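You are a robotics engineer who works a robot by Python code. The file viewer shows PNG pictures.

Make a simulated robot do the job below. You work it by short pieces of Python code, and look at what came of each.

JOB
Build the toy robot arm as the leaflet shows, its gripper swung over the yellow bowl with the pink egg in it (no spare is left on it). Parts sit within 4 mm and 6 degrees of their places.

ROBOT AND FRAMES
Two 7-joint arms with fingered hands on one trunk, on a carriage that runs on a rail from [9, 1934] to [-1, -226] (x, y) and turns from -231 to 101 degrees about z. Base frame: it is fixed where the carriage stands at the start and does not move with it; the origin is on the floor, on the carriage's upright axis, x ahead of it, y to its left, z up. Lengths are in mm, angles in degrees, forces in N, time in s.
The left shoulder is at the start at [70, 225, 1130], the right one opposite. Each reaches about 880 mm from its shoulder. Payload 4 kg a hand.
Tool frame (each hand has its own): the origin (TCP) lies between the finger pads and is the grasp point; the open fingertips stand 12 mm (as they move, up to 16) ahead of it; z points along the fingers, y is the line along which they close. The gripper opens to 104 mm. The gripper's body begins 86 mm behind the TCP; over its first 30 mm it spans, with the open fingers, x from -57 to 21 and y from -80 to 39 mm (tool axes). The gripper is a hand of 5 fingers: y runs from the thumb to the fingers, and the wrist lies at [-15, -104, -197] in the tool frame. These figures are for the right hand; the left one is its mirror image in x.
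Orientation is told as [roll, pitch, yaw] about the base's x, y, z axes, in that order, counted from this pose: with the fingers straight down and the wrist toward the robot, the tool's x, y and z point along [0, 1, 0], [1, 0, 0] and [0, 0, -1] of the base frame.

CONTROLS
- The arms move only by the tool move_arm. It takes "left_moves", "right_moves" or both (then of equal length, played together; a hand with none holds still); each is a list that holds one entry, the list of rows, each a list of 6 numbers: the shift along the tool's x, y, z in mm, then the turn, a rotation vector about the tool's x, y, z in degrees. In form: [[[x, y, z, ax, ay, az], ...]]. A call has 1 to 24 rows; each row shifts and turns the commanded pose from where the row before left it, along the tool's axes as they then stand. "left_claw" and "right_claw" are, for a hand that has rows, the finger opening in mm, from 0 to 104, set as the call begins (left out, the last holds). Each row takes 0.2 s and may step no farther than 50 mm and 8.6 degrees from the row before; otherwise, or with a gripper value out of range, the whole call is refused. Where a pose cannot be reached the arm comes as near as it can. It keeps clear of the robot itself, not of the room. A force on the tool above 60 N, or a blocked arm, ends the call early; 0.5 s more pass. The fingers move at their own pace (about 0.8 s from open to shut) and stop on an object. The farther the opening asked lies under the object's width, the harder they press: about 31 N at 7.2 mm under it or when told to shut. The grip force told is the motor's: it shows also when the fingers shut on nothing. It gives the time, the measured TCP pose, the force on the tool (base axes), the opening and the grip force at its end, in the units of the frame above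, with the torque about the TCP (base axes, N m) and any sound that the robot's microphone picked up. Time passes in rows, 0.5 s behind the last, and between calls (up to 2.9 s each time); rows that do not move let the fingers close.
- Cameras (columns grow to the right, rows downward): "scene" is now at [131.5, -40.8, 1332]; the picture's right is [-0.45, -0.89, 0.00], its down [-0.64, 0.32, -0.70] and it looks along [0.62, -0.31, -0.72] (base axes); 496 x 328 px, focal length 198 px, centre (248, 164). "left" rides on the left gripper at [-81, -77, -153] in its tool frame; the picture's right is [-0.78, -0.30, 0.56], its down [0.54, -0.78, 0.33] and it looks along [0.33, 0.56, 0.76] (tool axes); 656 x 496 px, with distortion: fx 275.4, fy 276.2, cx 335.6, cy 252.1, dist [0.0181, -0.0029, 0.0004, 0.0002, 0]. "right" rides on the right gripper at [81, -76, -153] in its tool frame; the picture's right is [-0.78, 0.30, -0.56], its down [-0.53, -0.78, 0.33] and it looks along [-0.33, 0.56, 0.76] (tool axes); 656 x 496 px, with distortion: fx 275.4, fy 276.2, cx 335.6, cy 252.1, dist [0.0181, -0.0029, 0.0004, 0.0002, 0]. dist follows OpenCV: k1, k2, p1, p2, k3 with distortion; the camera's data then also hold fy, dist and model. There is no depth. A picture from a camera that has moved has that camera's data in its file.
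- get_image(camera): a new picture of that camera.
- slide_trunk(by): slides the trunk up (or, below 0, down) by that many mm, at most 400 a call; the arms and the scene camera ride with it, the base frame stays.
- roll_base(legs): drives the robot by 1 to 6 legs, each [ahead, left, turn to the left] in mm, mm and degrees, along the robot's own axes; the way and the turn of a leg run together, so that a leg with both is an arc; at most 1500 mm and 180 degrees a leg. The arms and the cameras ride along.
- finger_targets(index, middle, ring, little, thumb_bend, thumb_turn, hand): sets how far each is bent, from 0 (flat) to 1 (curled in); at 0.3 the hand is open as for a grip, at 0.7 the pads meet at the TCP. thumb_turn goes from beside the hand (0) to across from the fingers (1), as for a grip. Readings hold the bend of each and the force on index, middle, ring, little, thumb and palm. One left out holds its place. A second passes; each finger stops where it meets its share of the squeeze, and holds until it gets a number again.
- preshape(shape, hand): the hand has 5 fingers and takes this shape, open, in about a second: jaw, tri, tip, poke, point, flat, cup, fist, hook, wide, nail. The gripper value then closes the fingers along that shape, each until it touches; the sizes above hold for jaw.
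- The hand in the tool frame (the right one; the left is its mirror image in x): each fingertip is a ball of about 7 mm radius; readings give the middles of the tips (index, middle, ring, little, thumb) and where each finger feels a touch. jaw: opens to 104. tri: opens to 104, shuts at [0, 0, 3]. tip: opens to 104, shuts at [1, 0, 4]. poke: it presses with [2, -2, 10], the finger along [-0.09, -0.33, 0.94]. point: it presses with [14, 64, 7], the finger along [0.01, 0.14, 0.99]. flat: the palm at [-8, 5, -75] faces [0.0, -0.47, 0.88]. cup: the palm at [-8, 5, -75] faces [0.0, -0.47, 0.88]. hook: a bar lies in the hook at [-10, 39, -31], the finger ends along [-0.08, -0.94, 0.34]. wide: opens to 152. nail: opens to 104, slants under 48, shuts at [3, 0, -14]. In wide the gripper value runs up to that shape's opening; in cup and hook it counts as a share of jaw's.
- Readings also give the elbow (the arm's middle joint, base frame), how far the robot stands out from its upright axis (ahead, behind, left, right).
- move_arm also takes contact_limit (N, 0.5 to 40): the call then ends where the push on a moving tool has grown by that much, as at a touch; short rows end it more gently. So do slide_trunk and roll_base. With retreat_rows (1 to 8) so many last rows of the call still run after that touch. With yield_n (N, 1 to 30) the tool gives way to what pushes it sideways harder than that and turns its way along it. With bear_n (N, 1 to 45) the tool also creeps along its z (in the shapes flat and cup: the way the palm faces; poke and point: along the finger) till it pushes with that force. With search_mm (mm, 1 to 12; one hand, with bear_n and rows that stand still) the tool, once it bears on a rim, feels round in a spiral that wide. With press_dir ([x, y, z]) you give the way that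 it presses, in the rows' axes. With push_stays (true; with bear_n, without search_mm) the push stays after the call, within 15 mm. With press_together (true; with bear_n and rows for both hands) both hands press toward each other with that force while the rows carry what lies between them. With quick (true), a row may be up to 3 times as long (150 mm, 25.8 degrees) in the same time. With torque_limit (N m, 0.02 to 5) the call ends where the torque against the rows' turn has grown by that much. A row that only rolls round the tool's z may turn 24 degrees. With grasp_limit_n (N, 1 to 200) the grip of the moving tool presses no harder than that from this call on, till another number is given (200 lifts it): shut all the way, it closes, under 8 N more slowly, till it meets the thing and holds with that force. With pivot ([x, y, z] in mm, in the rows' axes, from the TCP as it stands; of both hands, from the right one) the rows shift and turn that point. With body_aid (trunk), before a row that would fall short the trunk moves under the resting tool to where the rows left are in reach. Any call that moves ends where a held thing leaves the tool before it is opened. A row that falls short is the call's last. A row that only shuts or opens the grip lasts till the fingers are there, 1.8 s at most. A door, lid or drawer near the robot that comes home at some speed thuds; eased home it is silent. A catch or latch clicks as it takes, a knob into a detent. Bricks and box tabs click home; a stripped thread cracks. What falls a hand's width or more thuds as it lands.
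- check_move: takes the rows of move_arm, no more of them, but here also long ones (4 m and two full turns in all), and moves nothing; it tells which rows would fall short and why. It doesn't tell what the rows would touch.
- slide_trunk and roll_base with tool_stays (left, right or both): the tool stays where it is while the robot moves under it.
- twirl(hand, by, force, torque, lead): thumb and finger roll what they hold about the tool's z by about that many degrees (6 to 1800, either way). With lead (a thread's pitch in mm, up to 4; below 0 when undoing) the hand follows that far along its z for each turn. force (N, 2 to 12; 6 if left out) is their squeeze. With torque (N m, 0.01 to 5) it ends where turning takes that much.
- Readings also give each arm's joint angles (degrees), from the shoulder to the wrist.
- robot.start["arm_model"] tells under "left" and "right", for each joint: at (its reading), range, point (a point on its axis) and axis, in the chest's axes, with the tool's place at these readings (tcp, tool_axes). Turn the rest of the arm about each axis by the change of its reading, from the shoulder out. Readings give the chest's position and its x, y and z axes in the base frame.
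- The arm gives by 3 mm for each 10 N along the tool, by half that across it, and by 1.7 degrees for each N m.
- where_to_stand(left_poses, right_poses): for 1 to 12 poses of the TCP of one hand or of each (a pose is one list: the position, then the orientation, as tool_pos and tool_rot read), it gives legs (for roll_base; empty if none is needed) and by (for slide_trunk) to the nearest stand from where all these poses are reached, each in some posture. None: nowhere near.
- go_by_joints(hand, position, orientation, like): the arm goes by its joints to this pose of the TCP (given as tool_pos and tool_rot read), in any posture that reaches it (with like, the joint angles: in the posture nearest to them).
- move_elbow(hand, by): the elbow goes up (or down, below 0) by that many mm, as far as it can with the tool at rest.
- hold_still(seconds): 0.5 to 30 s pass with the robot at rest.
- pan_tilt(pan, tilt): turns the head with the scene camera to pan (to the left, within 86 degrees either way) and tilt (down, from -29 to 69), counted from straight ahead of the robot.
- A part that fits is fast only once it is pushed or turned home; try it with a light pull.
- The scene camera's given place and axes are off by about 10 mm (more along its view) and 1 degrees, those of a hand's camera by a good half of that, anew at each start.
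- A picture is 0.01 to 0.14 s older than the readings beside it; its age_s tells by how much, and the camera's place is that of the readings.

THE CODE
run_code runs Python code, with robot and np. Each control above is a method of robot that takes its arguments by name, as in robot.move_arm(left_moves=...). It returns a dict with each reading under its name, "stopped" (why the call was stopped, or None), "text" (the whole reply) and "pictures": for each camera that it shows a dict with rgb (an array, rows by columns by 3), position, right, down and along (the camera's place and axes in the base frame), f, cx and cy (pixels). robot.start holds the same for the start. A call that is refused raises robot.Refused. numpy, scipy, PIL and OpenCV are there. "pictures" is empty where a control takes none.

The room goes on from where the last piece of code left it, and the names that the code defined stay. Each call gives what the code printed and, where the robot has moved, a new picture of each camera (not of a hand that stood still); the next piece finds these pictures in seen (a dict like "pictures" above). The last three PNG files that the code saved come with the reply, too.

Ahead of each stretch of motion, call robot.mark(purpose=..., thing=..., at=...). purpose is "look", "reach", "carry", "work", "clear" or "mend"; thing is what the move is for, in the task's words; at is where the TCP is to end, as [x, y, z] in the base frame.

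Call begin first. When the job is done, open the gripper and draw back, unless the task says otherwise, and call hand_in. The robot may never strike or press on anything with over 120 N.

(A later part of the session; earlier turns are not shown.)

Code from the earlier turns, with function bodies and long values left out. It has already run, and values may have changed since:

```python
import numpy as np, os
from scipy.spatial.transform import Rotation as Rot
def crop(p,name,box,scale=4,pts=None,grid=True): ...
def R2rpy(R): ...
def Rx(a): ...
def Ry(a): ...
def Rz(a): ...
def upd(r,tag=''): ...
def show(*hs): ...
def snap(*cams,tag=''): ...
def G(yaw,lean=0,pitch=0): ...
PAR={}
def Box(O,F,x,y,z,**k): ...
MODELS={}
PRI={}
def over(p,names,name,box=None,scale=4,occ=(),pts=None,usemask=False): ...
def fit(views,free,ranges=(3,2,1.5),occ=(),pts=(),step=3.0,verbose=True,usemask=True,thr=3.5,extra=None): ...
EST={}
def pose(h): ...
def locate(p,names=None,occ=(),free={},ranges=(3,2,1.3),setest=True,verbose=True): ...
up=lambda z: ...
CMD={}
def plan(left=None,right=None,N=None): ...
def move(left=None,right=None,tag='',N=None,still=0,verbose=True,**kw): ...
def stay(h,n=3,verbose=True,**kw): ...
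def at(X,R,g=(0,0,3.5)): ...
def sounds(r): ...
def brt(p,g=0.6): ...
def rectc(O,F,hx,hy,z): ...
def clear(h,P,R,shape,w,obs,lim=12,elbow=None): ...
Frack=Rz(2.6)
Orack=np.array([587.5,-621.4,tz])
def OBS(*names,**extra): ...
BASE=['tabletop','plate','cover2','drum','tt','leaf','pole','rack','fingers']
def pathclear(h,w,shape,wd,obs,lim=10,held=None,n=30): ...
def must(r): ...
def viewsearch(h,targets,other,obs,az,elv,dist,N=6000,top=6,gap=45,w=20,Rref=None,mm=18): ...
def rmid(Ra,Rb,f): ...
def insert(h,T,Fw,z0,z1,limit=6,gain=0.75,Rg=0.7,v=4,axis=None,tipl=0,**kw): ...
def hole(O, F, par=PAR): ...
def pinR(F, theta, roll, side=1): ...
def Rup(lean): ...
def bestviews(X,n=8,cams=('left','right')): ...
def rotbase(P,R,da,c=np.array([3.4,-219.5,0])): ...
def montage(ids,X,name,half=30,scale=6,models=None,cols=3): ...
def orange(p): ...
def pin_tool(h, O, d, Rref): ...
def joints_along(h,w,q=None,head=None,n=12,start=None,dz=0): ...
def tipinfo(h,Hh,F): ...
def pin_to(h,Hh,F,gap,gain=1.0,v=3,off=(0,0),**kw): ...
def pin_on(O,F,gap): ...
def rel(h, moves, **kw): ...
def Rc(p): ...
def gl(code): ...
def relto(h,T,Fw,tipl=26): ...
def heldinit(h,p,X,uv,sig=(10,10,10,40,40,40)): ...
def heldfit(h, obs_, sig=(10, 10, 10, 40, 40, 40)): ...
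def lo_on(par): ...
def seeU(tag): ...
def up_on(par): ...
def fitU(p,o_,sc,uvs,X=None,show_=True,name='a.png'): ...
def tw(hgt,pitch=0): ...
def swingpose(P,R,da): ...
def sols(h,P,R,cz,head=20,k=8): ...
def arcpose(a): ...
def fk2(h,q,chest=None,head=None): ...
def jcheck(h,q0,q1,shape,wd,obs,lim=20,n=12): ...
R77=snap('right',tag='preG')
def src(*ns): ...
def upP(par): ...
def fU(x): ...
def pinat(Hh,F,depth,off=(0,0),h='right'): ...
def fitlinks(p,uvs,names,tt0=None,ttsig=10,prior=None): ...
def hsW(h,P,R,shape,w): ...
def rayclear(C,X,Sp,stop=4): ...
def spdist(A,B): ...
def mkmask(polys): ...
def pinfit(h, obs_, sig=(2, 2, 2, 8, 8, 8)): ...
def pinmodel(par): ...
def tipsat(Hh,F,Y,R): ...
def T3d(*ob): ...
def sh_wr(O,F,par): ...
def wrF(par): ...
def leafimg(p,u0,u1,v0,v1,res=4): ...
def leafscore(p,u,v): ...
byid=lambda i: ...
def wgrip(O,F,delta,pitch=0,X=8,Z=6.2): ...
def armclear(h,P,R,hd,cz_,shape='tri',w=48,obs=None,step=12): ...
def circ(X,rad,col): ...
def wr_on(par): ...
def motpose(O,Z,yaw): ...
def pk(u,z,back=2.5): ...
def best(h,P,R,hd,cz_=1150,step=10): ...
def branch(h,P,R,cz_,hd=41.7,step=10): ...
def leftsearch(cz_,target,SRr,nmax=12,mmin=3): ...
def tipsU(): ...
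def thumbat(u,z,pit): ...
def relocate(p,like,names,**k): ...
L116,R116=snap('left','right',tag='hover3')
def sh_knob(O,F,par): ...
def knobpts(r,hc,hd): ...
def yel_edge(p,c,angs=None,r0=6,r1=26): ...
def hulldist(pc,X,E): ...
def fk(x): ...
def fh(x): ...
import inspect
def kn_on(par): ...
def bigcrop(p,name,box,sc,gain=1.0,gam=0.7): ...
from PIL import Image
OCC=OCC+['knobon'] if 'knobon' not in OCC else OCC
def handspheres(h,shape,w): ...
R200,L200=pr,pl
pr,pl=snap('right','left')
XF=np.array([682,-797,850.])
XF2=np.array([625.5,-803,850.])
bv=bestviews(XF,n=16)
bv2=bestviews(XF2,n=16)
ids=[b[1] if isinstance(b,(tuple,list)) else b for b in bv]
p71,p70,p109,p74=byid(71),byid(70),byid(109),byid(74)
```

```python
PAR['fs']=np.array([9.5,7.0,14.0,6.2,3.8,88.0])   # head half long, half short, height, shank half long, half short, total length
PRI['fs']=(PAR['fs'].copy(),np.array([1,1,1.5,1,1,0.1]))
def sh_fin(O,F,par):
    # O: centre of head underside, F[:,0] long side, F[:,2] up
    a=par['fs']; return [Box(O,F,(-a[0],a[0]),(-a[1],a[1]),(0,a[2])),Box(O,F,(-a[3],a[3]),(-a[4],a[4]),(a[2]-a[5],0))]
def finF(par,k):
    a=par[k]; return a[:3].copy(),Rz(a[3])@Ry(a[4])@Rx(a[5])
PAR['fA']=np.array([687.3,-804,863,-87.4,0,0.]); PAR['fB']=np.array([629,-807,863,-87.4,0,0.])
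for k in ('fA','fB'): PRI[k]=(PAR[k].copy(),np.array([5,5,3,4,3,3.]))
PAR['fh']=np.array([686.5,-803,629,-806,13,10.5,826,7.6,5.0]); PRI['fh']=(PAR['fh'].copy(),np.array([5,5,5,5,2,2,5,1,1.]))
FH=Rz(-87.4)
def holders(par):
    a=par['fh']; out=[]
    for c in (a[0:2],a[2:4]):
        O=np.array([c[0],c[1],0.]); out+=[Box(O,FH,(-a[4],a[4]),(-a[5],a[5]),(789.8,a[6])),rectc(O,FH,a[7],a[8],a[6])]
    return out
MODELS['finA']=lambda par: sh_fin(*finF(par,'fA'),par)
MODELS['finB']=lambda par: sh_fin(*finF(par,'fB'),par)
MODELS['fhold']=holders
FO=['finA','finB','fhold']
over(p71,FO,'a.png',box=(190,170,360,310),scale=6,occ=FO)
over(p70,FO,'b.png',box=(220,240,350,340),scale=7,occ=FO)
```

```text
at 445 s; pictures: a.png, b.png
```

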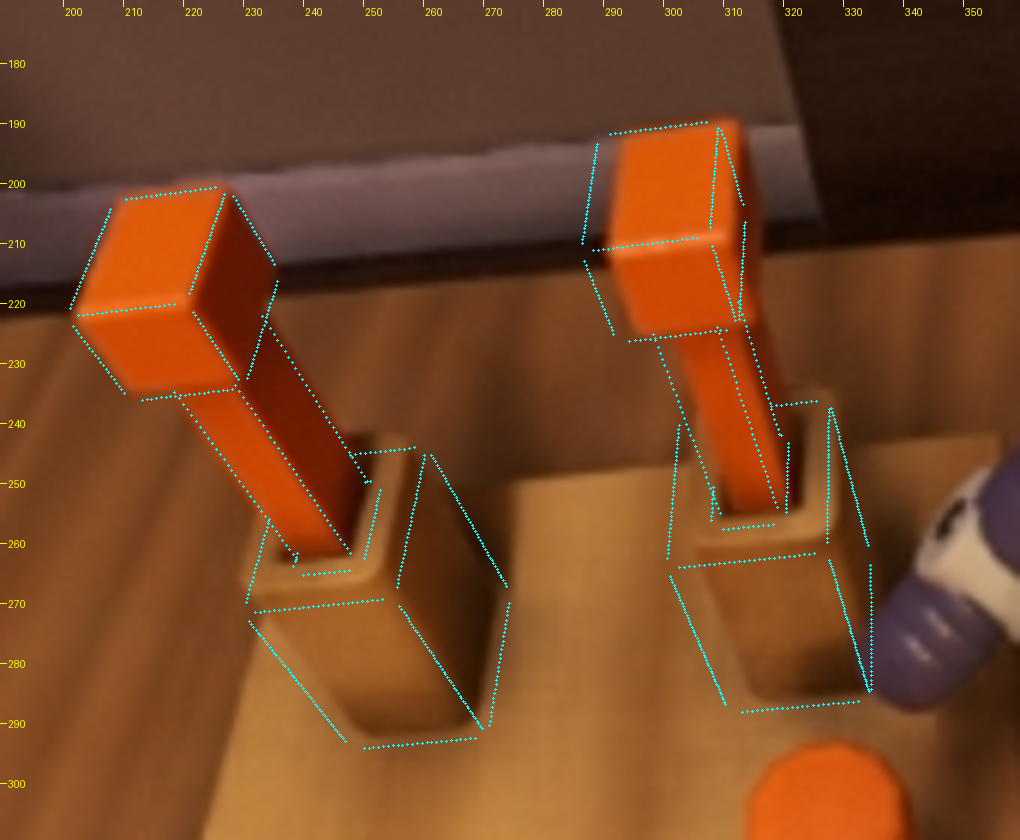

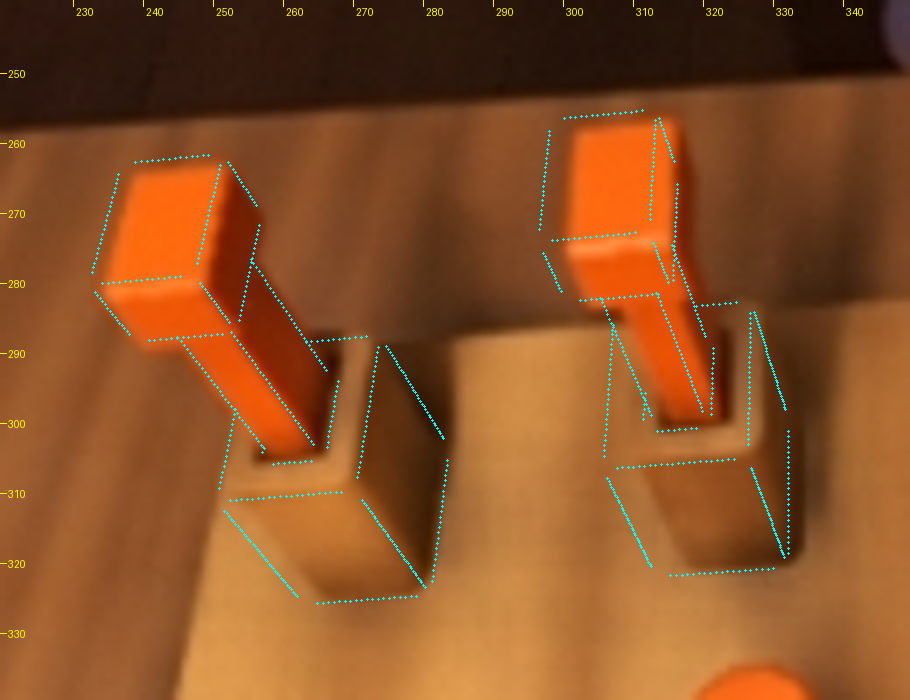

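```python
PAR['fB'][0]=627; PAR['fh'][:]=[687,-803.5,627,-806.3,11.8,9.2,828,7.4,5.2]
vs=[(byid(i),FO) for i in (70,71,72,74,109,108)]
fit(vs,{'fA':None,'fB':None,'fs':[0,1,2,3,4],'fh':None},ranges=(2.5,2,1.3),occ=FO,step=1.5)
over(p71,FO,'a.png',box=(190,170,360,310),scale=6,occ=FO)
over(p109,FO,'b.png',box=(520,200,640,310),scale=7,occ=FO,usemask=True)
# leaflet icon of finger
ims=[leafimg(byid(i),58,92,72,98,16) for i in (29,3,31)]
ims+= [leafimg(byid(i),25,59,25,51,16) for i in (29,3,31)]
Image.fromarray(np.vstack([np.hstack(ims[:3]),np.hstack(ims[3:])])).save('c.png')
```

```text
rms [(70, 445, 0.41), (71, 573, 0.42), (72, 636, 0.42), (74, 177, 0.75)]
  fA [ 685.02 -801.57  864.89  -86.93    0.72   -0.45] +- [0.25 0.32 0.34 0.43 0.58 0.41]
  fB [ 626.34 -806.57  863.31  -88.15   -0.72    0.09] +- [0.14 0.39 0.4  0.32 0.7  0.23]
  fs [ 9.14  6.74 13.18  6.53  3.83 88.  ] +- [0.09 0.03 0.16 0.09 0.04]
  fh [ 685.65 -802.43  625.9  -804.96   11.17    9.31  828.55    7.6     5.21] +- [0.09 0.13 0.06 0.15 0.09 0.04 0.16 0.17 0.09]
at 445 s; pictures: a.png, b.png, c.png
```

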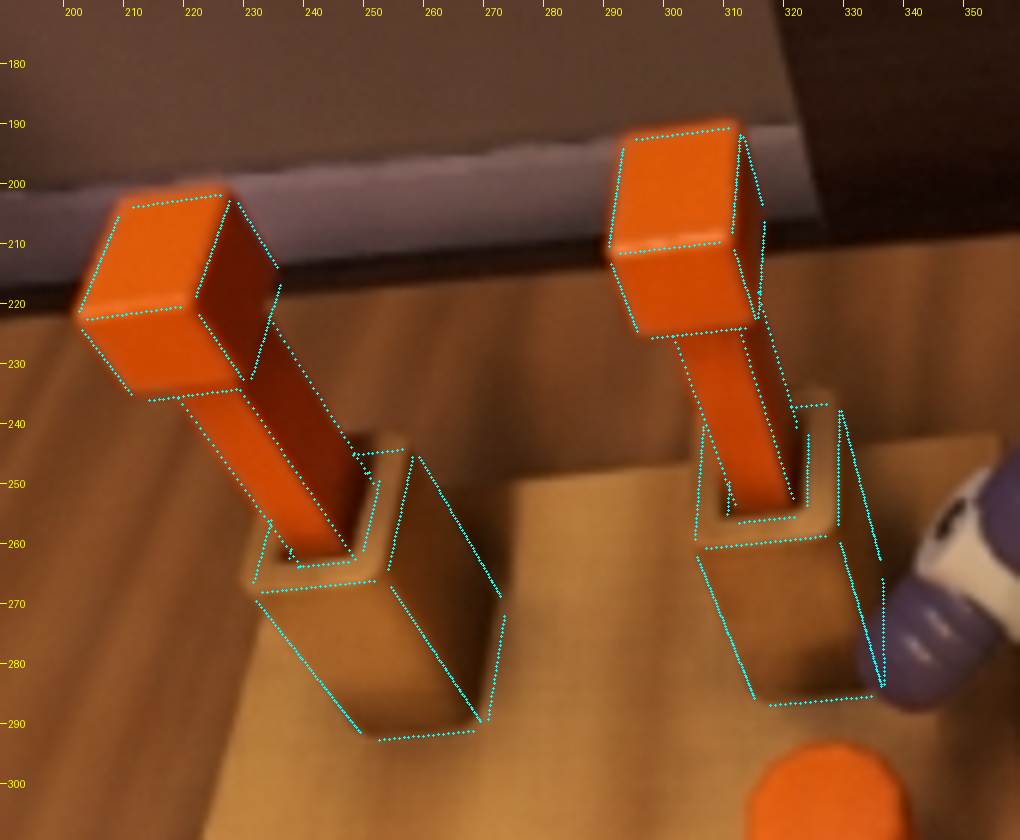

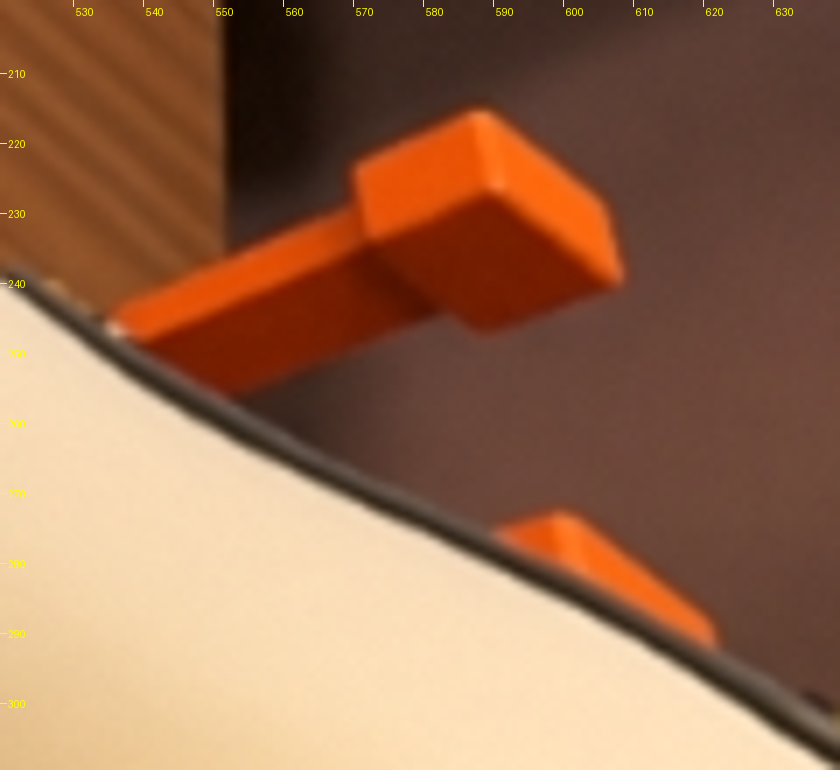

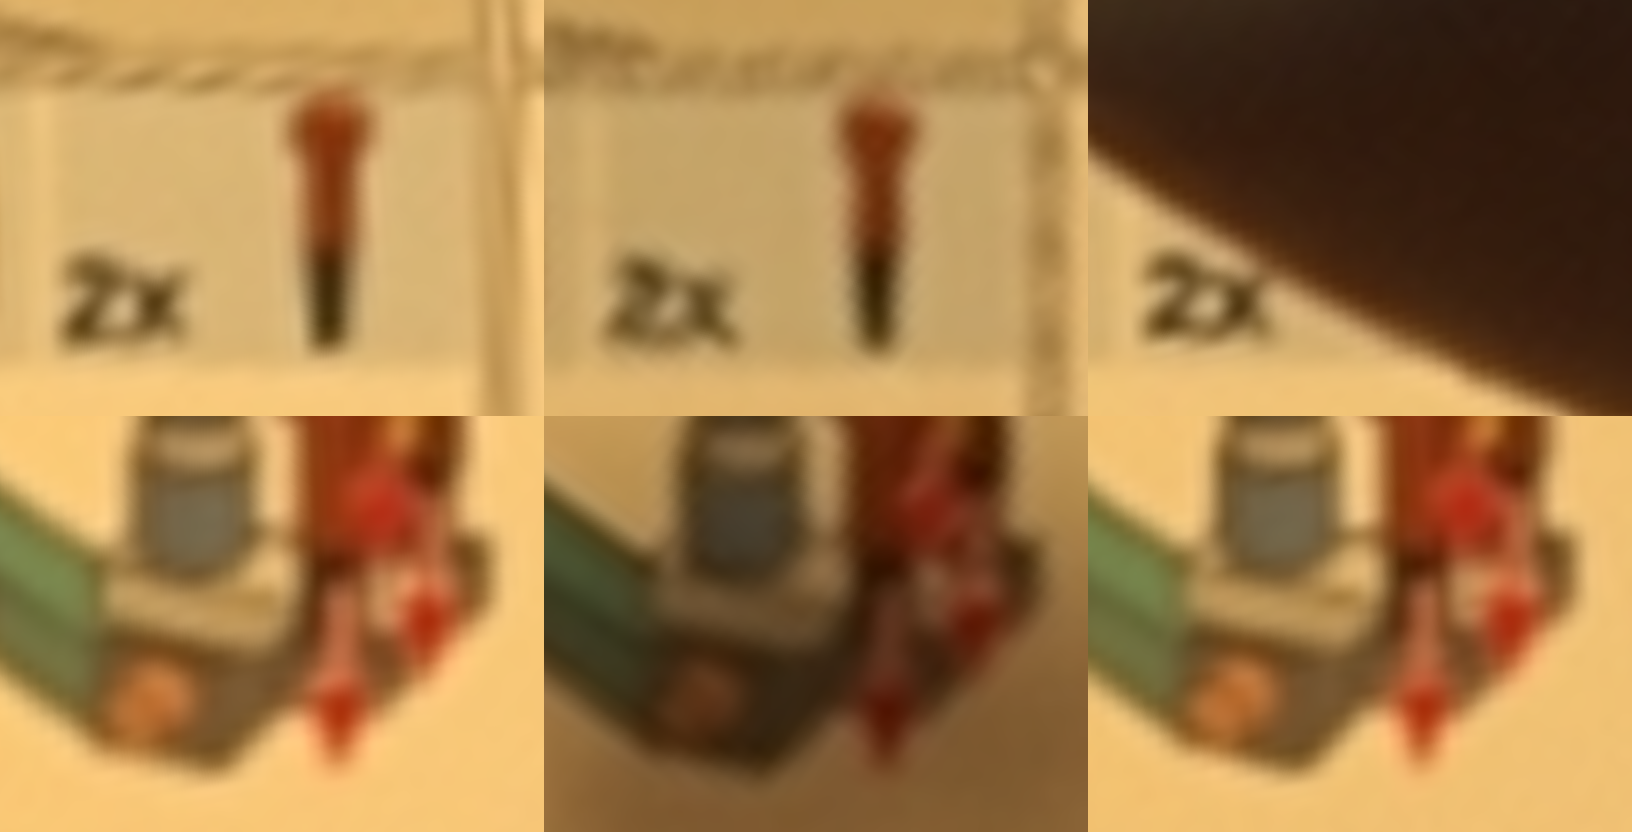

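```python
PAR['fA'][:3]=[686,-803,863.7]; PAR['fB'][:3]=[626.2,-806,863.7]; PAR['fs'][2]=13.5
BASE2=[b for b in BASE if b!='fingers']
obsT=OBS(*BASE2,'loon','upon','greenon','redon','bowlsolid','pin2','wron','blueon','pin3','knobon')
def sockpose(s,par=None):
    par=PAR if par is None else par
    O,F=wr_on(par); a=par['ws']; return O+F@np.array([a[5],s*a[6],a[4]]),F
def fingrip(O,F,lean,pit,hz=9.0):
    R=F@G(0,lean,pit); return at(O+F[:,2]*hz,R,(0,1.0,3.5)),R
for s in (1,-1):
  O,F=sockpose(s)
  for lean in (-20,-12,-6,0,6,12):
    for pit in (-8,0,8):
        P,R=fingrip(O,F,lean,pit)
        c1=clear('right',P,R,'tri',16,obsT,9); c2=clear('right',P,R,'tri',34,obsT,9)
        print(s,lean,pit,[(round(d,1),k,n) for d,k,n in c1][:4],'|',[(round(d,1),k,n) for d,k,n in c2][:3])
```

```text
1 -20 -8 [(0.6, 'index', 'wron'), (1.2, 'thumb', 'wron'), (5.4, 'middle', 'knobon'), (6.8, 'middle', 'wron')] | [(2.1, 'thumb', 'wron'), (6.5, 'thumb', 'blueon'), (7.0, 'index', 'wron')]
1 -20 0 [(-1.1, 'index', 'wron'), (3.1, 'thumb', 'wron'), (4.9, 'middle', 'knobon'), (4.9, 'middle', 'wron')] | [(5.3, 'thumb', 'wron'), (5.5, 'index', 'wron'), (8.6, 'thumb', 'blueon')]
1 -20 8 [(-2.9, 'index', 'wron'), (3.0, 'middle', 'wron'), (4.2, 'middle', 'knobon'), (5.0, 'thumb', 'wron')] | [(4.2, 'index', 'wron'), (7.2, 'middle', 'wron'), (8.7, 'thumb', 'wron')]
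1 -12 -8 [(1.1, 'thumb', 'wron'), (1.9, 'index', 'wron'), (4.9, 'middle', 'knobon'), (5.6, 'middle', 'wron')] | [(2.3, 'thumb', 'wron'), (4.6, 'thumb', 'blueon'), (7.8, 'index', 'wron')]
1 -12 0 [(0.0, 'index', 'wron'), (3.1, 'thumb', 'wron'), (3.7, 'middle', 'wron'), (4.7, 'middle', 'knobon')] | [(5.3, 'thumb', 'wron'), (6.1, 'index', 'wron'), (6.9, 'thumb', 'blueon')]
1 -12 8 [(-1.9, 'index', 'wron'), (1.7, 'middle', 'wron'), (4.2, 'middle', 'knobon'), (5.1, 'thumb', 'wron')] | [(4.5, 'index', 'wron'), (6.4, 'middle', 'wron'), (8.5, 'thumb', 'wron')]
1 -6 -8 [(1.1, 'thumb', 'wron'), (2.8, 'index', 'wron'), (4.7, 'middle', 'knobon'), (4.8, 'middle', 'wron')] | [(2.5, 'thumb', 'wron'), (3.0, 'thumb', 'blueon'), (8.5, 'index', 'wron')]
1 -6 0 [(0.9, 'index', 'wron'), (2.8, 'middle', 'wron'), (3.2, 'thumb', 'wron'), (4.6, 'middle', 'knobon')] | [(5.2, 'thumb', 'wron'), (5.3, 'thumb', 'blueon'), (6.6, 'index', 'wron')]
1 -6 8 [(-1.0, 'index', 'wron'), (0.8, 'middle', 'wron'), (4.3, 'middle', 'knobon'), (5.2, 'thumb', 'wron')] | [(4.8, 'index', 'wron'), (5.9, 'middle', 'wron'), (7.3, 'thumb', 'blueon')]
1 0 -8 [(1.1, 'thumb', 'wron'), (1.8, 'thumb', 'blueon'), (3.7, 'index', 'wron'), (3.8, 'middle', 'wron')] | [(0.6, 'thumb', 'blueon'), (2.7, 'thumb', 'wron')]
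1 0 0 [(1.8, 'index', 'wron'), (1.9, 'middle', 'wron'), (3.2, 'thumb', 'wron'), (4.6, 'middle', 'knobon')] | [(2.6, 'thumb', 'blueon'), (5.2, 'thumb', 'wron'), (7.1, 'index', 'wron')]
1 0 8 [(-0.2, 'index', 'wron'), (-0.1, 'middle', 'wron'), (4.4, 'middle', 'knobon'), (5.2, 'thumb', 'wron')] | [(5.2, 'index', 'wron'), (5.5, 'middle', 'wron'), (5.5, 'thumb', 'blueon')]
1 6 -8 [(-1.1, 'thumb', 'blueon'), (1.1, 'thumb', 'wron'), (2.9, 'middle', 'wron'), (4.5, 'middle', 'knobon')] | [(-2.4, 'thumb', 'blueon'), (3.0, 'thumb', 'wron'), (8.8, 'middle', 'wron')]
1 6 0 [(1.0, 'middle', 'wron'), (2.6, 'thumb', 'blueon'), (2.7, 'index', 'wron'), (3.2, 'thumb', 'wron')] | [(-0.2, 'thumb', 'blueon'), (5.1, 'thumb', 'wron'), (6.9, 'middle', 'wron')]
1 6 8 [(-1.0, 'middle', 'wron'), (0.7, 'index', 'wron'), (4.7, 'middle', 'knobon'), (5.2, 'thumb', 'wron')] | [(3.1, 'thumb', 'blueon'), (5.1, 'middle', 'wron'), (5.6, 'index', 'wron')]
1 12 -8 [(-3.9, 'thumb', 'blueon'), (1.1, 'thumb', 'wron'), (2.0, 'middle', 'wron'), (4.5, 'middle', 'knobon')] | [(-5.4, 'thumb', 'blueon'), (3.2, 'thumb', 'wron'), (8.1, 'middle', 'wron')]
1 12 0 [(-0.4, 'thumb', 'blueon'), (0.1, 'middle', 'wron'), (3.1, 'thumb', 'wron'), (3.6, 'index', 'wron')] | [(-3.0, 'thumb', 'blueon'), (5.0, 'thumb', 'wron'), (6.4, 'middle', 'wron')]
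1 12 8 [(-1.8, 'middle', 'wron'), (1.7, 'index', 'wron'), (3.9, 'thumb', 'blueon'), (5.0, 'middle', 'knobon')] | [(0.5, 'thumb', 'blueon'), (4.8, 'middle', 'wron'), (6.1, 'index', 'wron')]
-1 -20 -8 [(-6.0, 'thumb', 'blueon'), (0.6, 'index', 'wron'), (1.2, 'thumb', 'wron'), (3.9, 'index', 'knobon')] | [(-7.5, 'thumb', 'blueon'), (3.6, 'thumb', 'wron'), (7.0, 'index', 'wron')]
-1 -20 0 [(-2.7, 'thumb', 'blueon'), (-1.1, 'index', 'wron'), (3.1, 'thumb', 'wron'), (4.8, 'index', 'knobon')] | [(-5.6, 'thumb', 'blueon'), (4.9, 'thumb', 'wron'), (5.5, 'index', 'wron')]
-1 -20 8 [(-2.9, 'index', 'wron'), (1.6, 'thumb', 'blueon'), (3.0, 'middle', 'wron'), (5.0, 'thumb', 'wron')] | [(-2.2, 'thumb', 'blueon'), (4.2, 'index', 'wron'), (7.0, 'thumb', 'wron')]
-1 -12 -8 [(-2.2, 'thumb', 'blueon'), (1.1, 'thumb', 'wron'), (1.9, 'index', 'wron'), (4.2, 'index', 'knobon')] | [(-3.5, 'thumb', 'blueon'), (3.2, 'thumb', 'wron'), (7.8, 'index', 'wron')]
-1 -12 0 [(0.0, 'index', 'wron'), (1.1, 'thumb', 'blueon'), (3.1, 'thumb', 'wron'), (3.7, 'middle', 'wron')] | [(-2.1, 'thumb', 'blueon'), (5.0, 'thumb', 'wron'), (6.1, 'index', 'wron')]
-1 -12 8 [(-1.9, 'index', 'wron'), (1.7, 'middle', 'wron'), (4.5, 'thumb', 'blueon'), (4.7, 'index', 'knobon')] | [(1.0, 'thumb', 'blueon'), (4.5, 'index', 'wron'), (6.4, 'middle', 'wron')]
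-1 -6 -8 [(0.7, 'thumb', 'blueon'), (1.1, 'thumb', 'wron'), (2.8, 'index', 'wron'), (4.2, 'index', 'knobon')] | [(-0.5, 'thumb', 'blueon'), (3.0, 'thumb', 'wron'), (8.5, 'index', 'wron')]
-1 -6 0 [(0.9, 'index', 'wron'), (2.8, 'middle', 'wron'), (3.2, 'thumb', 'wron'), (3.6, 'thumb', 'blueon')] | [(0.7, 'thumb', 'blueon'), (5.1, 'thumb', 'wron'), (6.6, 'index', 'wron')]
-1 -6 8 [(-1.0, 'index', 'wron'), (0.8, 'middle', 'wron'), (4.4, 'index', 'knobon'), (5.2, 'thumb', 'wron')] | [(3.2, 'thumb', 'blueon'), (4.8, 'index', 'wron'), (5.9, 'middle', 'wron')]
-1 0 -8 [(1.1, 'thumb', 'wron'), (3.6, 'thumb', 'blueon'), (3.7, 'index', 'wron'), (3.8, 'middle', 'wron')] | [(1.4, 'thumb', 'blueon'), (2.7, 'thumb', 'wron')]
-1 0 0 [(1.8, 'index', 'wron'), (1.9, 'middle', 'wron'), (3.2, 'thumb', 'wron'), (4.3, 'index', 'knobon')] | [(3.4, 'thumb', 'blueon'), (5.2, 'thumb', 'wron'), (7.1, 'index', 'wron')]
-1 0 8 [(-0.2, 'index', 'wron'), (-0.1, 'middle', 'wron'), (4.2, 'index', 'knobon'), (5.2, 'thumb', 'wron')] | [(5.2, 'index', 'wron'), (5.5, 'middle', 'wron'), (5.5, 'thumb', 'blueon')]
-1 6 -8 [(1.1, 'thumb', 'wron'), (2.9, 'middle', 'wron'), (4.4, 'index', 'knobon'), (4.6, 'index', 'wron')] | [(2.5, 'thumb', 'wron'), (3.0, 'thumb', 'blueon'), (8.8, 'middle', 'wron')]
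-1 6 0 [(1.0, 'middle', 'wron'), (2.7, 'index', 'wron'), (3.2, 'thumb', 'wron'), (4.3, 'index', 'knobon')] | [(5.2, 'thumb', 'wron'), (5.3, 'thumb', 'blueon'), (6.9, 'middle', 'wron')]
-1 6 8 [(-1.0, 'middle', 'wron'), (0.7, 'index', 'wron'), (4.1, 'index', 'knobon'), (5.2, 'thumb', 'wron')] | [(5.1, 'middle', 'wron'), (5.6, 'index', 'wron'), (7.3, 'thumb', 'blueon')]
-1 12 -8 [(1.1, 'thumb', 'wron'), (2.0, 'middle', 'wron'), (4.7, 'index', 'knobon'), (5.5, 'index', 'wron')] | [(2.3, 'thumb', 'wron'), (4.6, 'thumb', 'blueon'), (8.1, 'middle', 'wron')]
-1 12 0 [(0.1, 'middle', 'wron'), (3.1, 'thumb', 'wron'), (3.6, 'index', 'wron'), (4.4, 'index', 'knobon')] | [(5.3, 'thumb', 'wron'), (6.4, 'middle', 'wron'), (6.9, 'thumb', 'blueon')]
-1 12 8 [(-1.8, 'middle', 'wron'), (1.7, 'index', 'wron'), (4.0, 'index', 'knobon'), (5.1, 'thumb', 'wron')] | [(4.8, 'middle', 'wron'), (6.1, 'index', 'wron'), (8.5, 'thumb', 'wron')]
at 445 s; pictures: none, as the robot has not moved
```

```python
obsF=dict(obsT); obsF.update(OBS('finA','finB','fhold'))
cz=1083
for k,s,lean in (('fA',1,-5),('fB',-1,5)):
    O,F=finF(PAR,k); P,R=fingrip(O,F,lean,-3,10); print(k,P,R2rpy(R)); branch('right',P,R,cz,step=20)
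    print(clear('right',P,R,'tri',40,obsF,25))
    O,F=sockpose(s); P,R=fingrip(O,F,lean,-3,10); print('place',P,R2rpy(R)); branch('right',P,R,cz,step=20); print('hover'); branch('right',P+up(100),R,cz,step=20)
    print(clear('right',P,R,'tri',16,obsT,25))
```

```text
fA [ 686.35 -801.97  877.14] [ -5.45  -2.26 -86.65]
L 593
    16 [384, -615, 985] [-29, 69, 65, 59, 15, -99, 64]
    16 [384, -615, 985] [151, 111, -115, 59, 15, -99, 64]
    10 [370, -635, 1030] [-56, 72, 73, 59, 33, -95, 74]
    20 [370, -635, 1030] [124, 108, -107, 59, 33, -95, 74]
    27 [367, -642, 1080] [92, 106, -93, 59, 51, -88, 81]
    35 [373, -634, 1129] [57, 107, -78, 59, 68, -79, 87]
    37 [389, -614, 1173] [28, 110, -67, 59, 84, -69, 89]
    33 [413, -582, 1204] [4, 114, -63, 59, 102, -59, 89]
    5 [441, -543, 1221] [165, 62, 117, 59, 122, -50, 84]
    28 [441, -543, 1221] [-15, 118, -63, 59, 122, -50, 84]
[(10.3, 'index', 'finA'), (10.6, 'middle', 'finA'), (11.9, 'thumb', 'finA')]
place [ 760.2  -501.2   985.92] [ -6.45  -0.85 -78.41]
L 556
    7 [462, -544, 1172] [-25, 107, 22, 73, 71, -108, 102]
hover
L 582
    1 [459, -523, 1216] [-22, 115, 25, 64, 72, -113, 92]
[(2.7, 'index', 'wron'), (3.3, 'thumb', 'wron'), (4.4, 'middle', 'wron'), (4.6, 'middle', 'knobon'), (6.4, 'thumb', 'blueon'), (11.3, 'thumb', 'knobon'), (19.2, 'index', 'knobon'), (21.8, 'ring', 'knobon'), (24.4, 'thumb', 'upon')]
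fB [ 625.83 -804.66  877.11] [  5.1   -3.71 -88.41]
L 520
    14 [304, -632, 932] [142, 127, -100, 83, 14, -100, 69]
    14 [304, -632, 932] [-38, 53, 80, 83, 14, -100, 69]
    19 [279, -663, 991] [120, 125, -98, 83, 30, -95, 81]
    6 [279, -663, 991] [-60, 55, 82, 83, 30, -95, 81]
    23 [270, -677, 1059] [97, 124, -94, 83, 45, -87, 92]
    23 [277, -673, 1130] [74, 123, -90, 83, 58, -76, 101]
    23 [299, -651, 1194] [50, 124, -86, 83, 71, -64, 107]
    21 [334, -614, 1243] [28, 125, -82, 83, 84, -50, 110]
    19 [378, -566, 1272] [6, 127, -80, 83, 99, -37, 110]
[(10.3, 'index', 'finB'), (10.7, 'middle', 'finB'), (11.9, 'thumb', 'finB')]
place [ 714.71 -510.3   987.1 ] [  3.54  -0.86 -78.94]
L 481
    8 [410, -601, 1162] [24, 105, -21, 94, 68, -107, 114]
    22 [398, -576, 1236] [10, 118, -22, 94, 82, -92, 118]
    16 [392, -527, 1297] [-1, 131, -27, 94, 95, -77, 118]
hover
L 511
    1 [410, -585, 1202] [12, 110, 0, 86, 71, -114, 105]
    14 [386, -563, 1267] [8, 123, -12, 86, 86, -100, 108]
[(2.8, 'middle', 'wron'), (3.3, 'thumb', 'wron'), (4.3, 'index', 'wron'), (4.4, 'index', 'knobon'), (7.2, 'thumb', 'blueon'), (11.3, 'thumb', 'knobon'), (19.4, 'middle', 'knobon'), (24.7, 'thumb', 'upon')]
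at 445 s; pictures: none, as the robot has not moved
```

```python
import io,contextlib
def brs(P,R,cz):
    b=io.StringIO()
    with contextlib.redirect_stdout(b): branch('right',P,R,cz,step=10)
    ls=[l.strip() for l in b.getvalue().split('\n') if l.strip() and not l.startswith('L')]
    ls=[l for l in ls if int(l.split('[')[2].split(',')[2])<60]
    if not ls: return None
    return max(ls,key=lambda l:int(l.split()[0])),len(ls)
for cz_ in (1083,1140,1200,1250,1300):
    print('cz',cz_)
    for k,s,lean in (('fA',1,-5),('fB',-1,5)):
        O,F=finF(PAR,k); P,R=fingrip(O,F,lean,-3,10); print('  pick ',brs(P,R,cz_))
        O,F=sockpose(s); P,R=fingrip(O,F,lean,-3,10); print('  place',brs(P,R,cz_)); print('  hover',brs(P+up(95),R,cz_))
```

```text
cz 1083
  pick  ('38 [380, -626, 1152] [42, 108, -72, 59, 76, -74, 88]', 15)
  place ('13 [458, -534, 1201] [-20, 113, 9, 73, 79, -102, 103]', 4)
  hover ('1 [459, -524, 1213] [-22, 114, 25, 64, 72, -113, 93]', 1)
  pick  ('23 [270, -677, 1059] [97, 124, -94, 83, 45, -87, 92]', 15)
  place ('22 [398, -576, 1236] [10, 118, -22, 94, 82, -92, 118]', 6)
  hover ('17 [377, -544, 1295] [6, 130, -18, 86, 93, -93, 109]', 4)
cz 1140
  pick  ('43 [391, -624, 1183] [49, 104, -83, 58, 75, -70, 92]', 18)
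  place ('23 [464, -523, 1264] [-24, 115, 0, 75, 85, -91, 109]', 6)
  hover ('10 [455, -529, 1273] [-19, 115, 10, 70, 80, -104, 100]', 2)
  pick  ('28 [336, -636, 1253] [40, 119, -90, 82, 74, -53, 115]', 15)
  place ('27 [410, -577, 1274] [7, 115, -26, 96, 79, -88, 123]', 7)
  hover ('20 [386, -552, 1337] [5, 126, -22, 91, 90, -88, 115]', 5)
cz 1200
  pick  ('48 [416, -607, 1227] [33, 98, -82, 54, 83, -60, 96]', 21)
  place ('28 [475, -522, 1298] [-33, 112, 4, 75, 84, -86, 113]', 6)
  hover ('20 [458, -522, 1337] [-21, 117, 0, 74, 87, -94, 106]', 5)
  pick  ('35 [383, -615, 1298] [25, 112, -90, 78, 76, -42, 124]', 15)
  place ('32 [425, -575, 1313] [2, 111, -27, 96, 75, -83, 128]', 9)
  hover ('24 [403, -577, 1346] [9, 117, -24, 95, 80, -91, 120]', 6)
cz 1250
  pick  ('46 [430, -597, 1243] [48, 92, -101, 48, 84, -56, 97]', 18)
  place ('16 [481, -533, 1297] [-49, 105, 24, 74, 74, -88, 115]', 7)
  hover ('24 [466, -523, 1367] [-26, 114, 1, 75, 85, -90, 110]', 6)
  pick  ('41 [402, -612, 1313] [23, 105, -93, 74, 74, -38, 129]', 19)
  place ('36 [440, -569, 1342] [-6, 108, -25, 95, 72, -78, 132]', 9)
  hover ('28 [414, -577, 1379] [6, 114, -26, 96, 78, -86, 124]', 8)
cz 1300
  pick  ('61 [442, -580, 1250] [20, 84, -78, 39, 88, -52, 95]', 13)
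  place ('25 [482, -537, 1295] [93, 79, -115, 71, 65, -90, 115]', 6)
  hover ('28 [476, -521, 1396] [-34, 112, 4, 75, 83, -86, 113]', 7)
  pick  ('38 [419, -605, 1323] [21, 98, -95, 68, 73, -35, 133]', 22)
  place ('35 [455, -561, 1368] [-20, 104, -17, 93, 69, -74, 136]', 10)
  hover ('32 [427, -574, 1411] [1, 110, -27, 96, 75, -82, 129]', 9)
at 445 s; pictures: none, as the robot has not moved
```

```python
robot.mark(purpose='clear',thing='pin 3',at=[720,-457,1063])
r=stay('right',2,right_claw=104)
print(r['right_fingertips'],r['right_shape'])
assert r['right_grip_width']>95
r=robot.slide_trunk(by=117); upd(r); EST['right']=None; EST['left']=None; CMD['right']=None; CMD['left']=None; print(sounds(r)); show('right'); show('left'); must(r)
pr,pl,ps=snap('right','left','scene')
crop(pl,'a.png',(0,0,656,496),1.6,grid=False)
```

```text
t 445.4 stopped: None chest [-0.8, -221.3, 1082.2] [-4.2, -220.5, 41.7]
right [720.1, -456.6, 945.8] [-3.1, 9.3, 10.4] F [0.4, 1.1, 0.0] M [0.01, 0.0, 0.02] w 79.2 gf 0.1 jaw ff [0.0, 0.0, 0.0, 0.0, 0.0, 0.0] 
   q [37.0, 112.2, -43.5, 95.1, 93.2, -59.6, 24.0] el [365.4, -621.8, 1184.4]
   tips [[6.3, 43.8, 3.8], [-10.8, 49.2, 5.0], [1.9, -45.1, 2.8]]
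[[6.3, 43.8, 3.8], [-10.8, 49.2, 5.0], [-27.9, 60.0, -0.5], [-42.8, 56.6, -18.6], [1.9, -45.1, 2.8]] jaw
Traceback (most recent call last):
  File "code352", line 4, in <module>
    assert r['right_grip_width']>95
           ^^^^^^^^^^^^^^^^^^^^^^^^
AssertionError
at 445 s; pictures: scene, right
```

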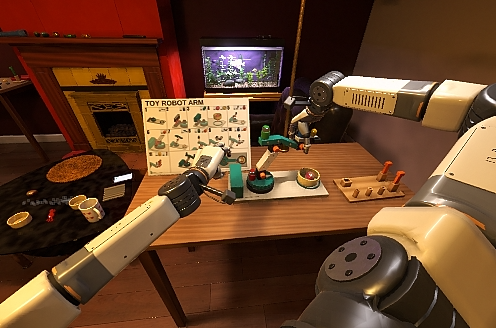

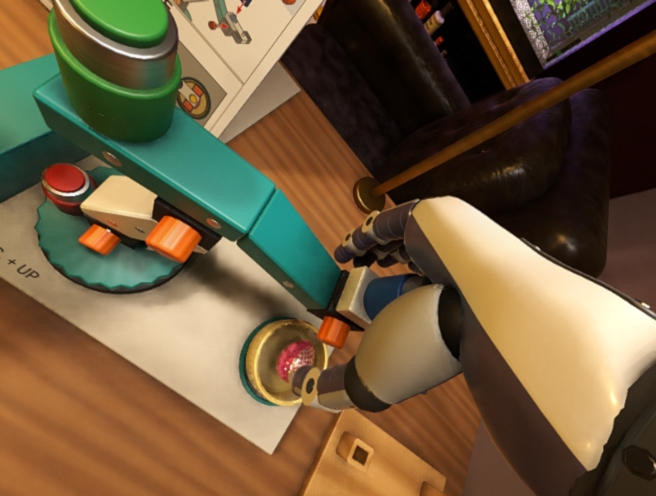

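```python
r=robot.slide_trunk(by=117); upd(r); EST['right']=None; EST['left']=None; CMD['right']=None; CMD['left']=None; print(sounds(r)); show('right'); show('left'); must(r)
pr,pl,ps=snap('right','left','scene')
crop(pl,'a.png',(0,0,656,496),1.6,grid=False)
```

```text
[]
t 447.9 stopped: None chest [-0.1, -222.4, 1198.3] [-4.2, -220.5, 41.7]
right [722.7, -456.8, 1061.2] [-3.1, 9.3, 10.4] F [0.3, 0.3, 0.0] M [-0.01, -0.01, -0.02] w 98.5 gf 0.0 jaw ff [0.1, 0.1, 0.0, 0.0, 0.0, 0.0] 
   q [36.0, 112.5, -43.2, 95.2, 93.7, -59.0, 24.0] el [368.6, -622.4, 1305.1]
t 447.9 stopped: None chest [-0.1, -222.4, 1198.3] [-4.2, -220.5, 41.7]
left [662.1, -192.3, 1044.0] [0.0, -46.9, -22.0] F [-0.1, 0.8, 0.2] M [0.03, 0.0, 0.03] w 49.8 gf 0.2 tri ff [0.0, 0.1, 0.0, 0.1, 0.1, 0.1] 
   q [70.1, -18.4, -83.9, 64.6, 3.4, -20.1, 64.6] el [210.9, 93.0, 1093.2]
at 448 s; pictures: scene, right, left, a.png
```

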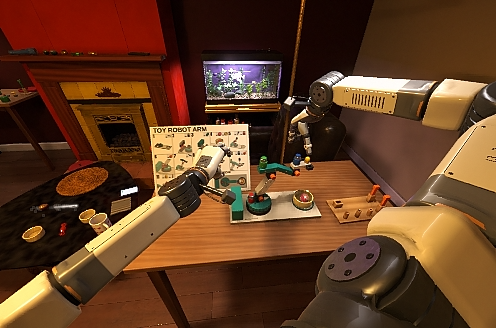

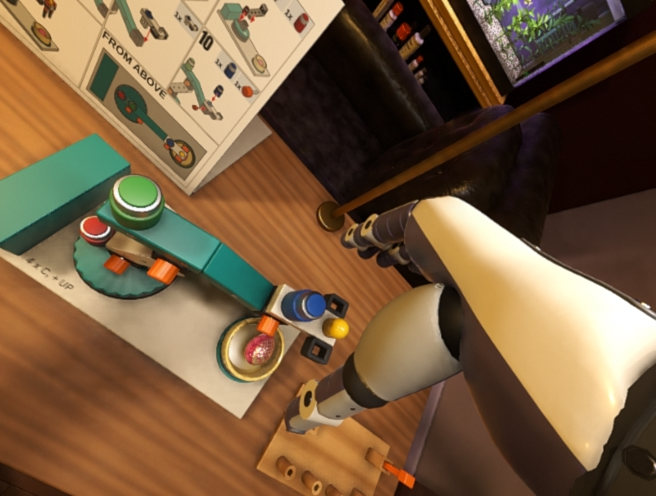

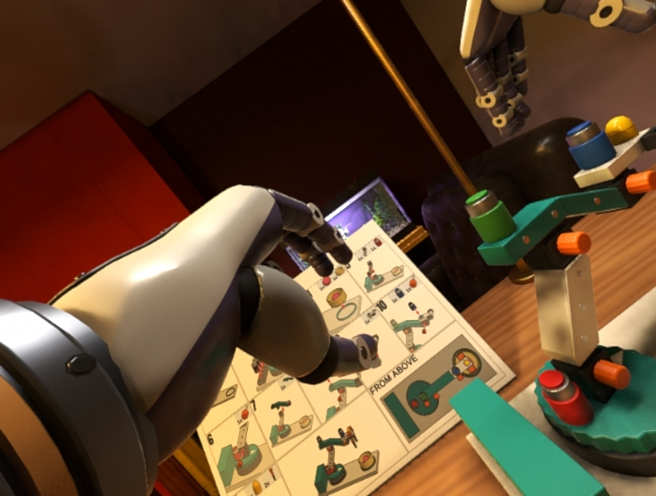

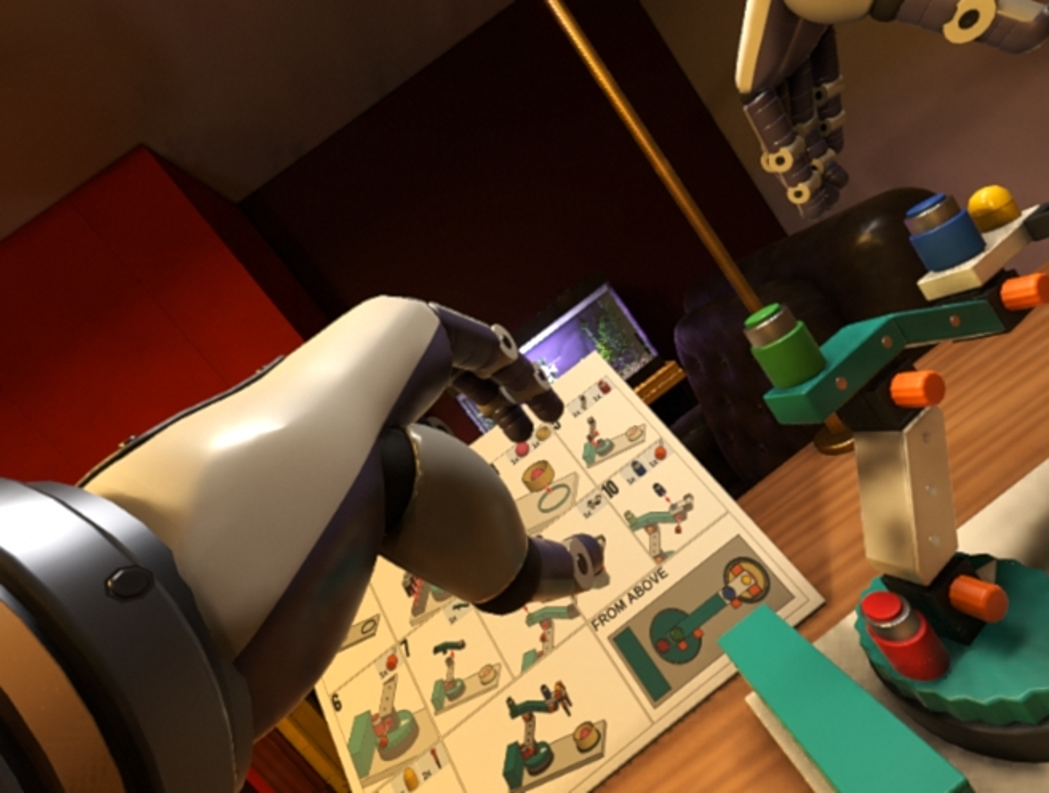

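```python
R210,L210=pr,pl
R210['mask']=R77['mask']; L210['mask']=L116['mask']
relocate(L210,L200,['plate','leaf','drum','cover2','pole'],occ=OCC,ranges=(5,3,2,1.3))
locate(R210,['plate','leaf','bowlon','pole','drum','cover2'],occ=OCC,ranges=(4,3,2,1.3))
TOY=['tt','redon','loon','upon','greenon','pin1','pin2','pin3','wron','blueon','knobon']
fit([(R210,TOY),(L210,TOY)],{'tt':None,'upT':[0,1,2,3],'loT':[0,1,2,3],'wrT':[0,1,2,3]},occ=OCC,ranges=(4,3,2,1.5))
for s in (1,-1): O,F=sockpose(s); print(O,np.degrees(Rot.from_matrix(F).as_euler('ZYX')))
over(R210,TOY,'a.png',box=(190,230,370,390),scale=5.5,occ=OCC)
over(L210,TOY,'b.png',box=(456,90,656,290),scale=5,occ=OCC)
OA_,FA_=finF(PAR,'fA'); PgA,RgA=fingrip(OA_,Rz(-87.2),-5,-3,10)
P,R=pose('right')
wA=[(np.array([722,-540,1075.]),rmid(R,RgA,0.25),30,50),(np.array([695,-740,1000.]),rmid(R,RgA,0.85),36,50),(PgA+up(45),RgA,22)]
obsT=OBS(*BASE2,'loon','upon','greenon','redon','bowlsolid','pin2','wron','blueon','pin3','knobon'); obsF=dict(obsT); obsF.update(OBS('finA','finB','fhold'))
pathclear('right',wA,'jaw',104,obsF,50,n=40)
joints_along('right',wA+[(PgA,RgA,10)],n=10); print(len(plan(None,wA)['right']))
```

```text
rms [(209, 364, 0.3)]
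  i_209 [-0.    0.5  -0.27  0.01 -0.   -0.04] +- [0.3  0.27 0.19 0.03 0.03 0.03]
  tool [ 660.43 -190.76 1042.93] [  0.03 -46.97 -21.96] | minus est [-1.67  1.54 -1.07] | minus reading [-1.67  1.54 -1.07]
rms [(208, 392, 0.37)]
  i_208 [ 0.47  0.08 -1.1  -0.02 -0.04  0.08] +- [0.3  0.32 0.2  0.04 0.04 0.03]
  tool [ 721.58 -457.82 1060.94] [-3.14  9.23 10.38] | minus est [-1.12 -1.02 -0.26] | minus reading [-1.12 -1.02 -0.26]
rms [(208, 863, 0.6), (209, 840, 0.6)]
  tt [-78.3] +- [0.12]
  upT [-0.6   2.27 -0.85  0.5 ] +- [0.1  0.06 0.14 0.2 ]
  loT [ 1.85  0.76 -0.98 -0.46] +- [0.08 0.02 0.08 0.22]
  wrT [ 0.5  -1.06  0.52 -0.56] +- [0.1  0.1  0.16 0.13]
[ 761.5  -501.72  973.21] [-78.82   1.96  -1.34]
[ 716.59 -510.63  974.28] [-78.82   1.96  -1.34]
path: [(45.0, ('index', 'blueon'), 0), (46.6, ('middle', 'blueon'), 0)]
[ 722. -491. 1067.] [ 37. 116. -47.  95.  91. -59.  32.] [ 357. -624. 1313.] 476
[ 720. -547. 1068.] [ 36. 119. -50.  93.  87. -60.  45.] [ 345. -623. 1331.] 482
[ 714. -601. 1052.] [ 33. 121. -55.  92.  84. -59.  60.] [ 342. -620. 1341.] 489
[ 706. -657. 1031.] [ 31. 121. -60.  87.  81. -61.  73.] [ 348. -617. 1339.] 505
[ 699. -712. 1010.] [ 30. 117. -64.  80.  80. -64.  84.] [ 362. -617. 1324.] 532
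[ 693. -755.  979.] [ 28. 113. -68.  71.  81. -64.  91.] [ 380. -615. 1303.] 559
[ 688. -786.  940.] [ 28. 107. -72.  63.  82. -63.  95.] [ 397. -612. 1274.] 584
[ 686. -800.  911.] [ 24. 103. -73.  58.  84. -61.  96.] [ 411. -607. 1254.] 598
[ 686. -802.  888.] [ 24. 101. -75.  56.  85. -59.  97.] [ 417. -604. 1240.] 602
[ 686. -802.  877.] [ 23.  99. -75.  55.  85. -58.  98.] [ 420. -603. 1233.] 605
17
at 448 s; pictures: a.png, b.png
```

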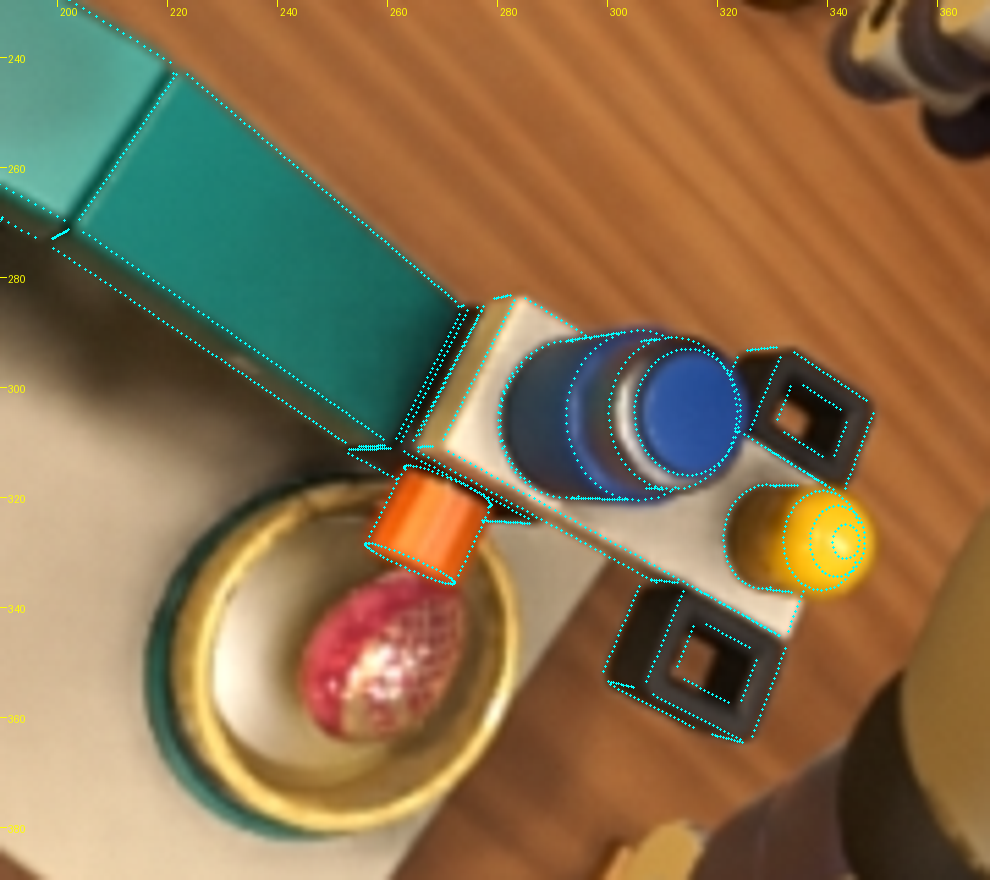

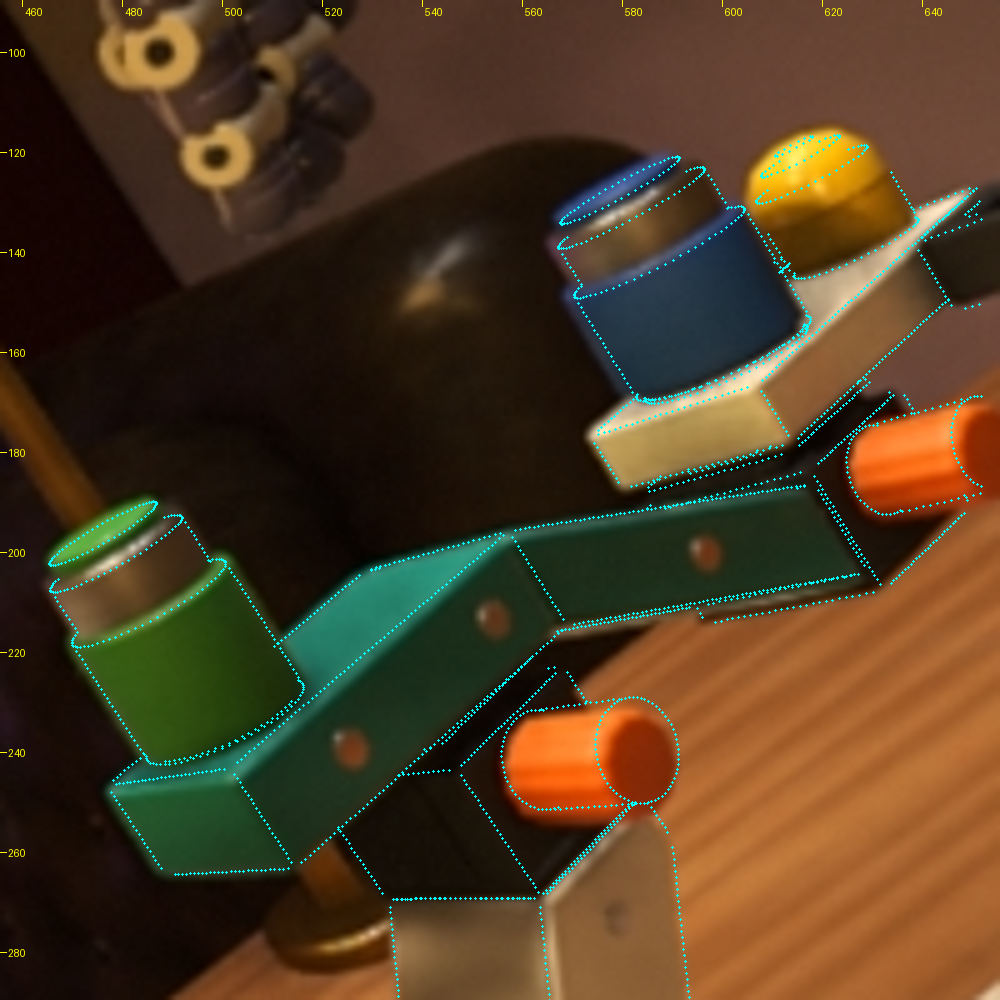

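```python
robot.mark(purpose='reach',thing='orange finger',at=[float(x) for x in PgA])
r=robot.preshape(shape='tri',hand='right'); upd(r)
wA[-1]=(PgA+up(28),RgA,20)
r=must(move(right=wA,right_claw=38,still=1))
pr=snap('right'); R211=pr
crop(pr,'a.png',(230,220,430,440),5)
```

```text
(off target by [-0.34  0.1   2.57] 0.3 )
t 453.1 stopped: None chest [-0.5, -222.4, 1198.4] [-4.2, -220.5, 41.7]
right [685.9, -801.7, 907.7] [-5.2, -2.9, -87.1] F [-0.7, -0.4, -0.2] M [-0.03, 0.01, 0.02] w 37.2 gf 0.0 tri ff [0.0, 0.1, 0.0, 0.1, 0.0, 0.0] 
   q [25.5, 102.3, -73.6, 57.2, 83.4, -61.6, 96.5] el [411.7, -607.6, 1248.1]
at 453 s; pictures: scene, right, a.png
```

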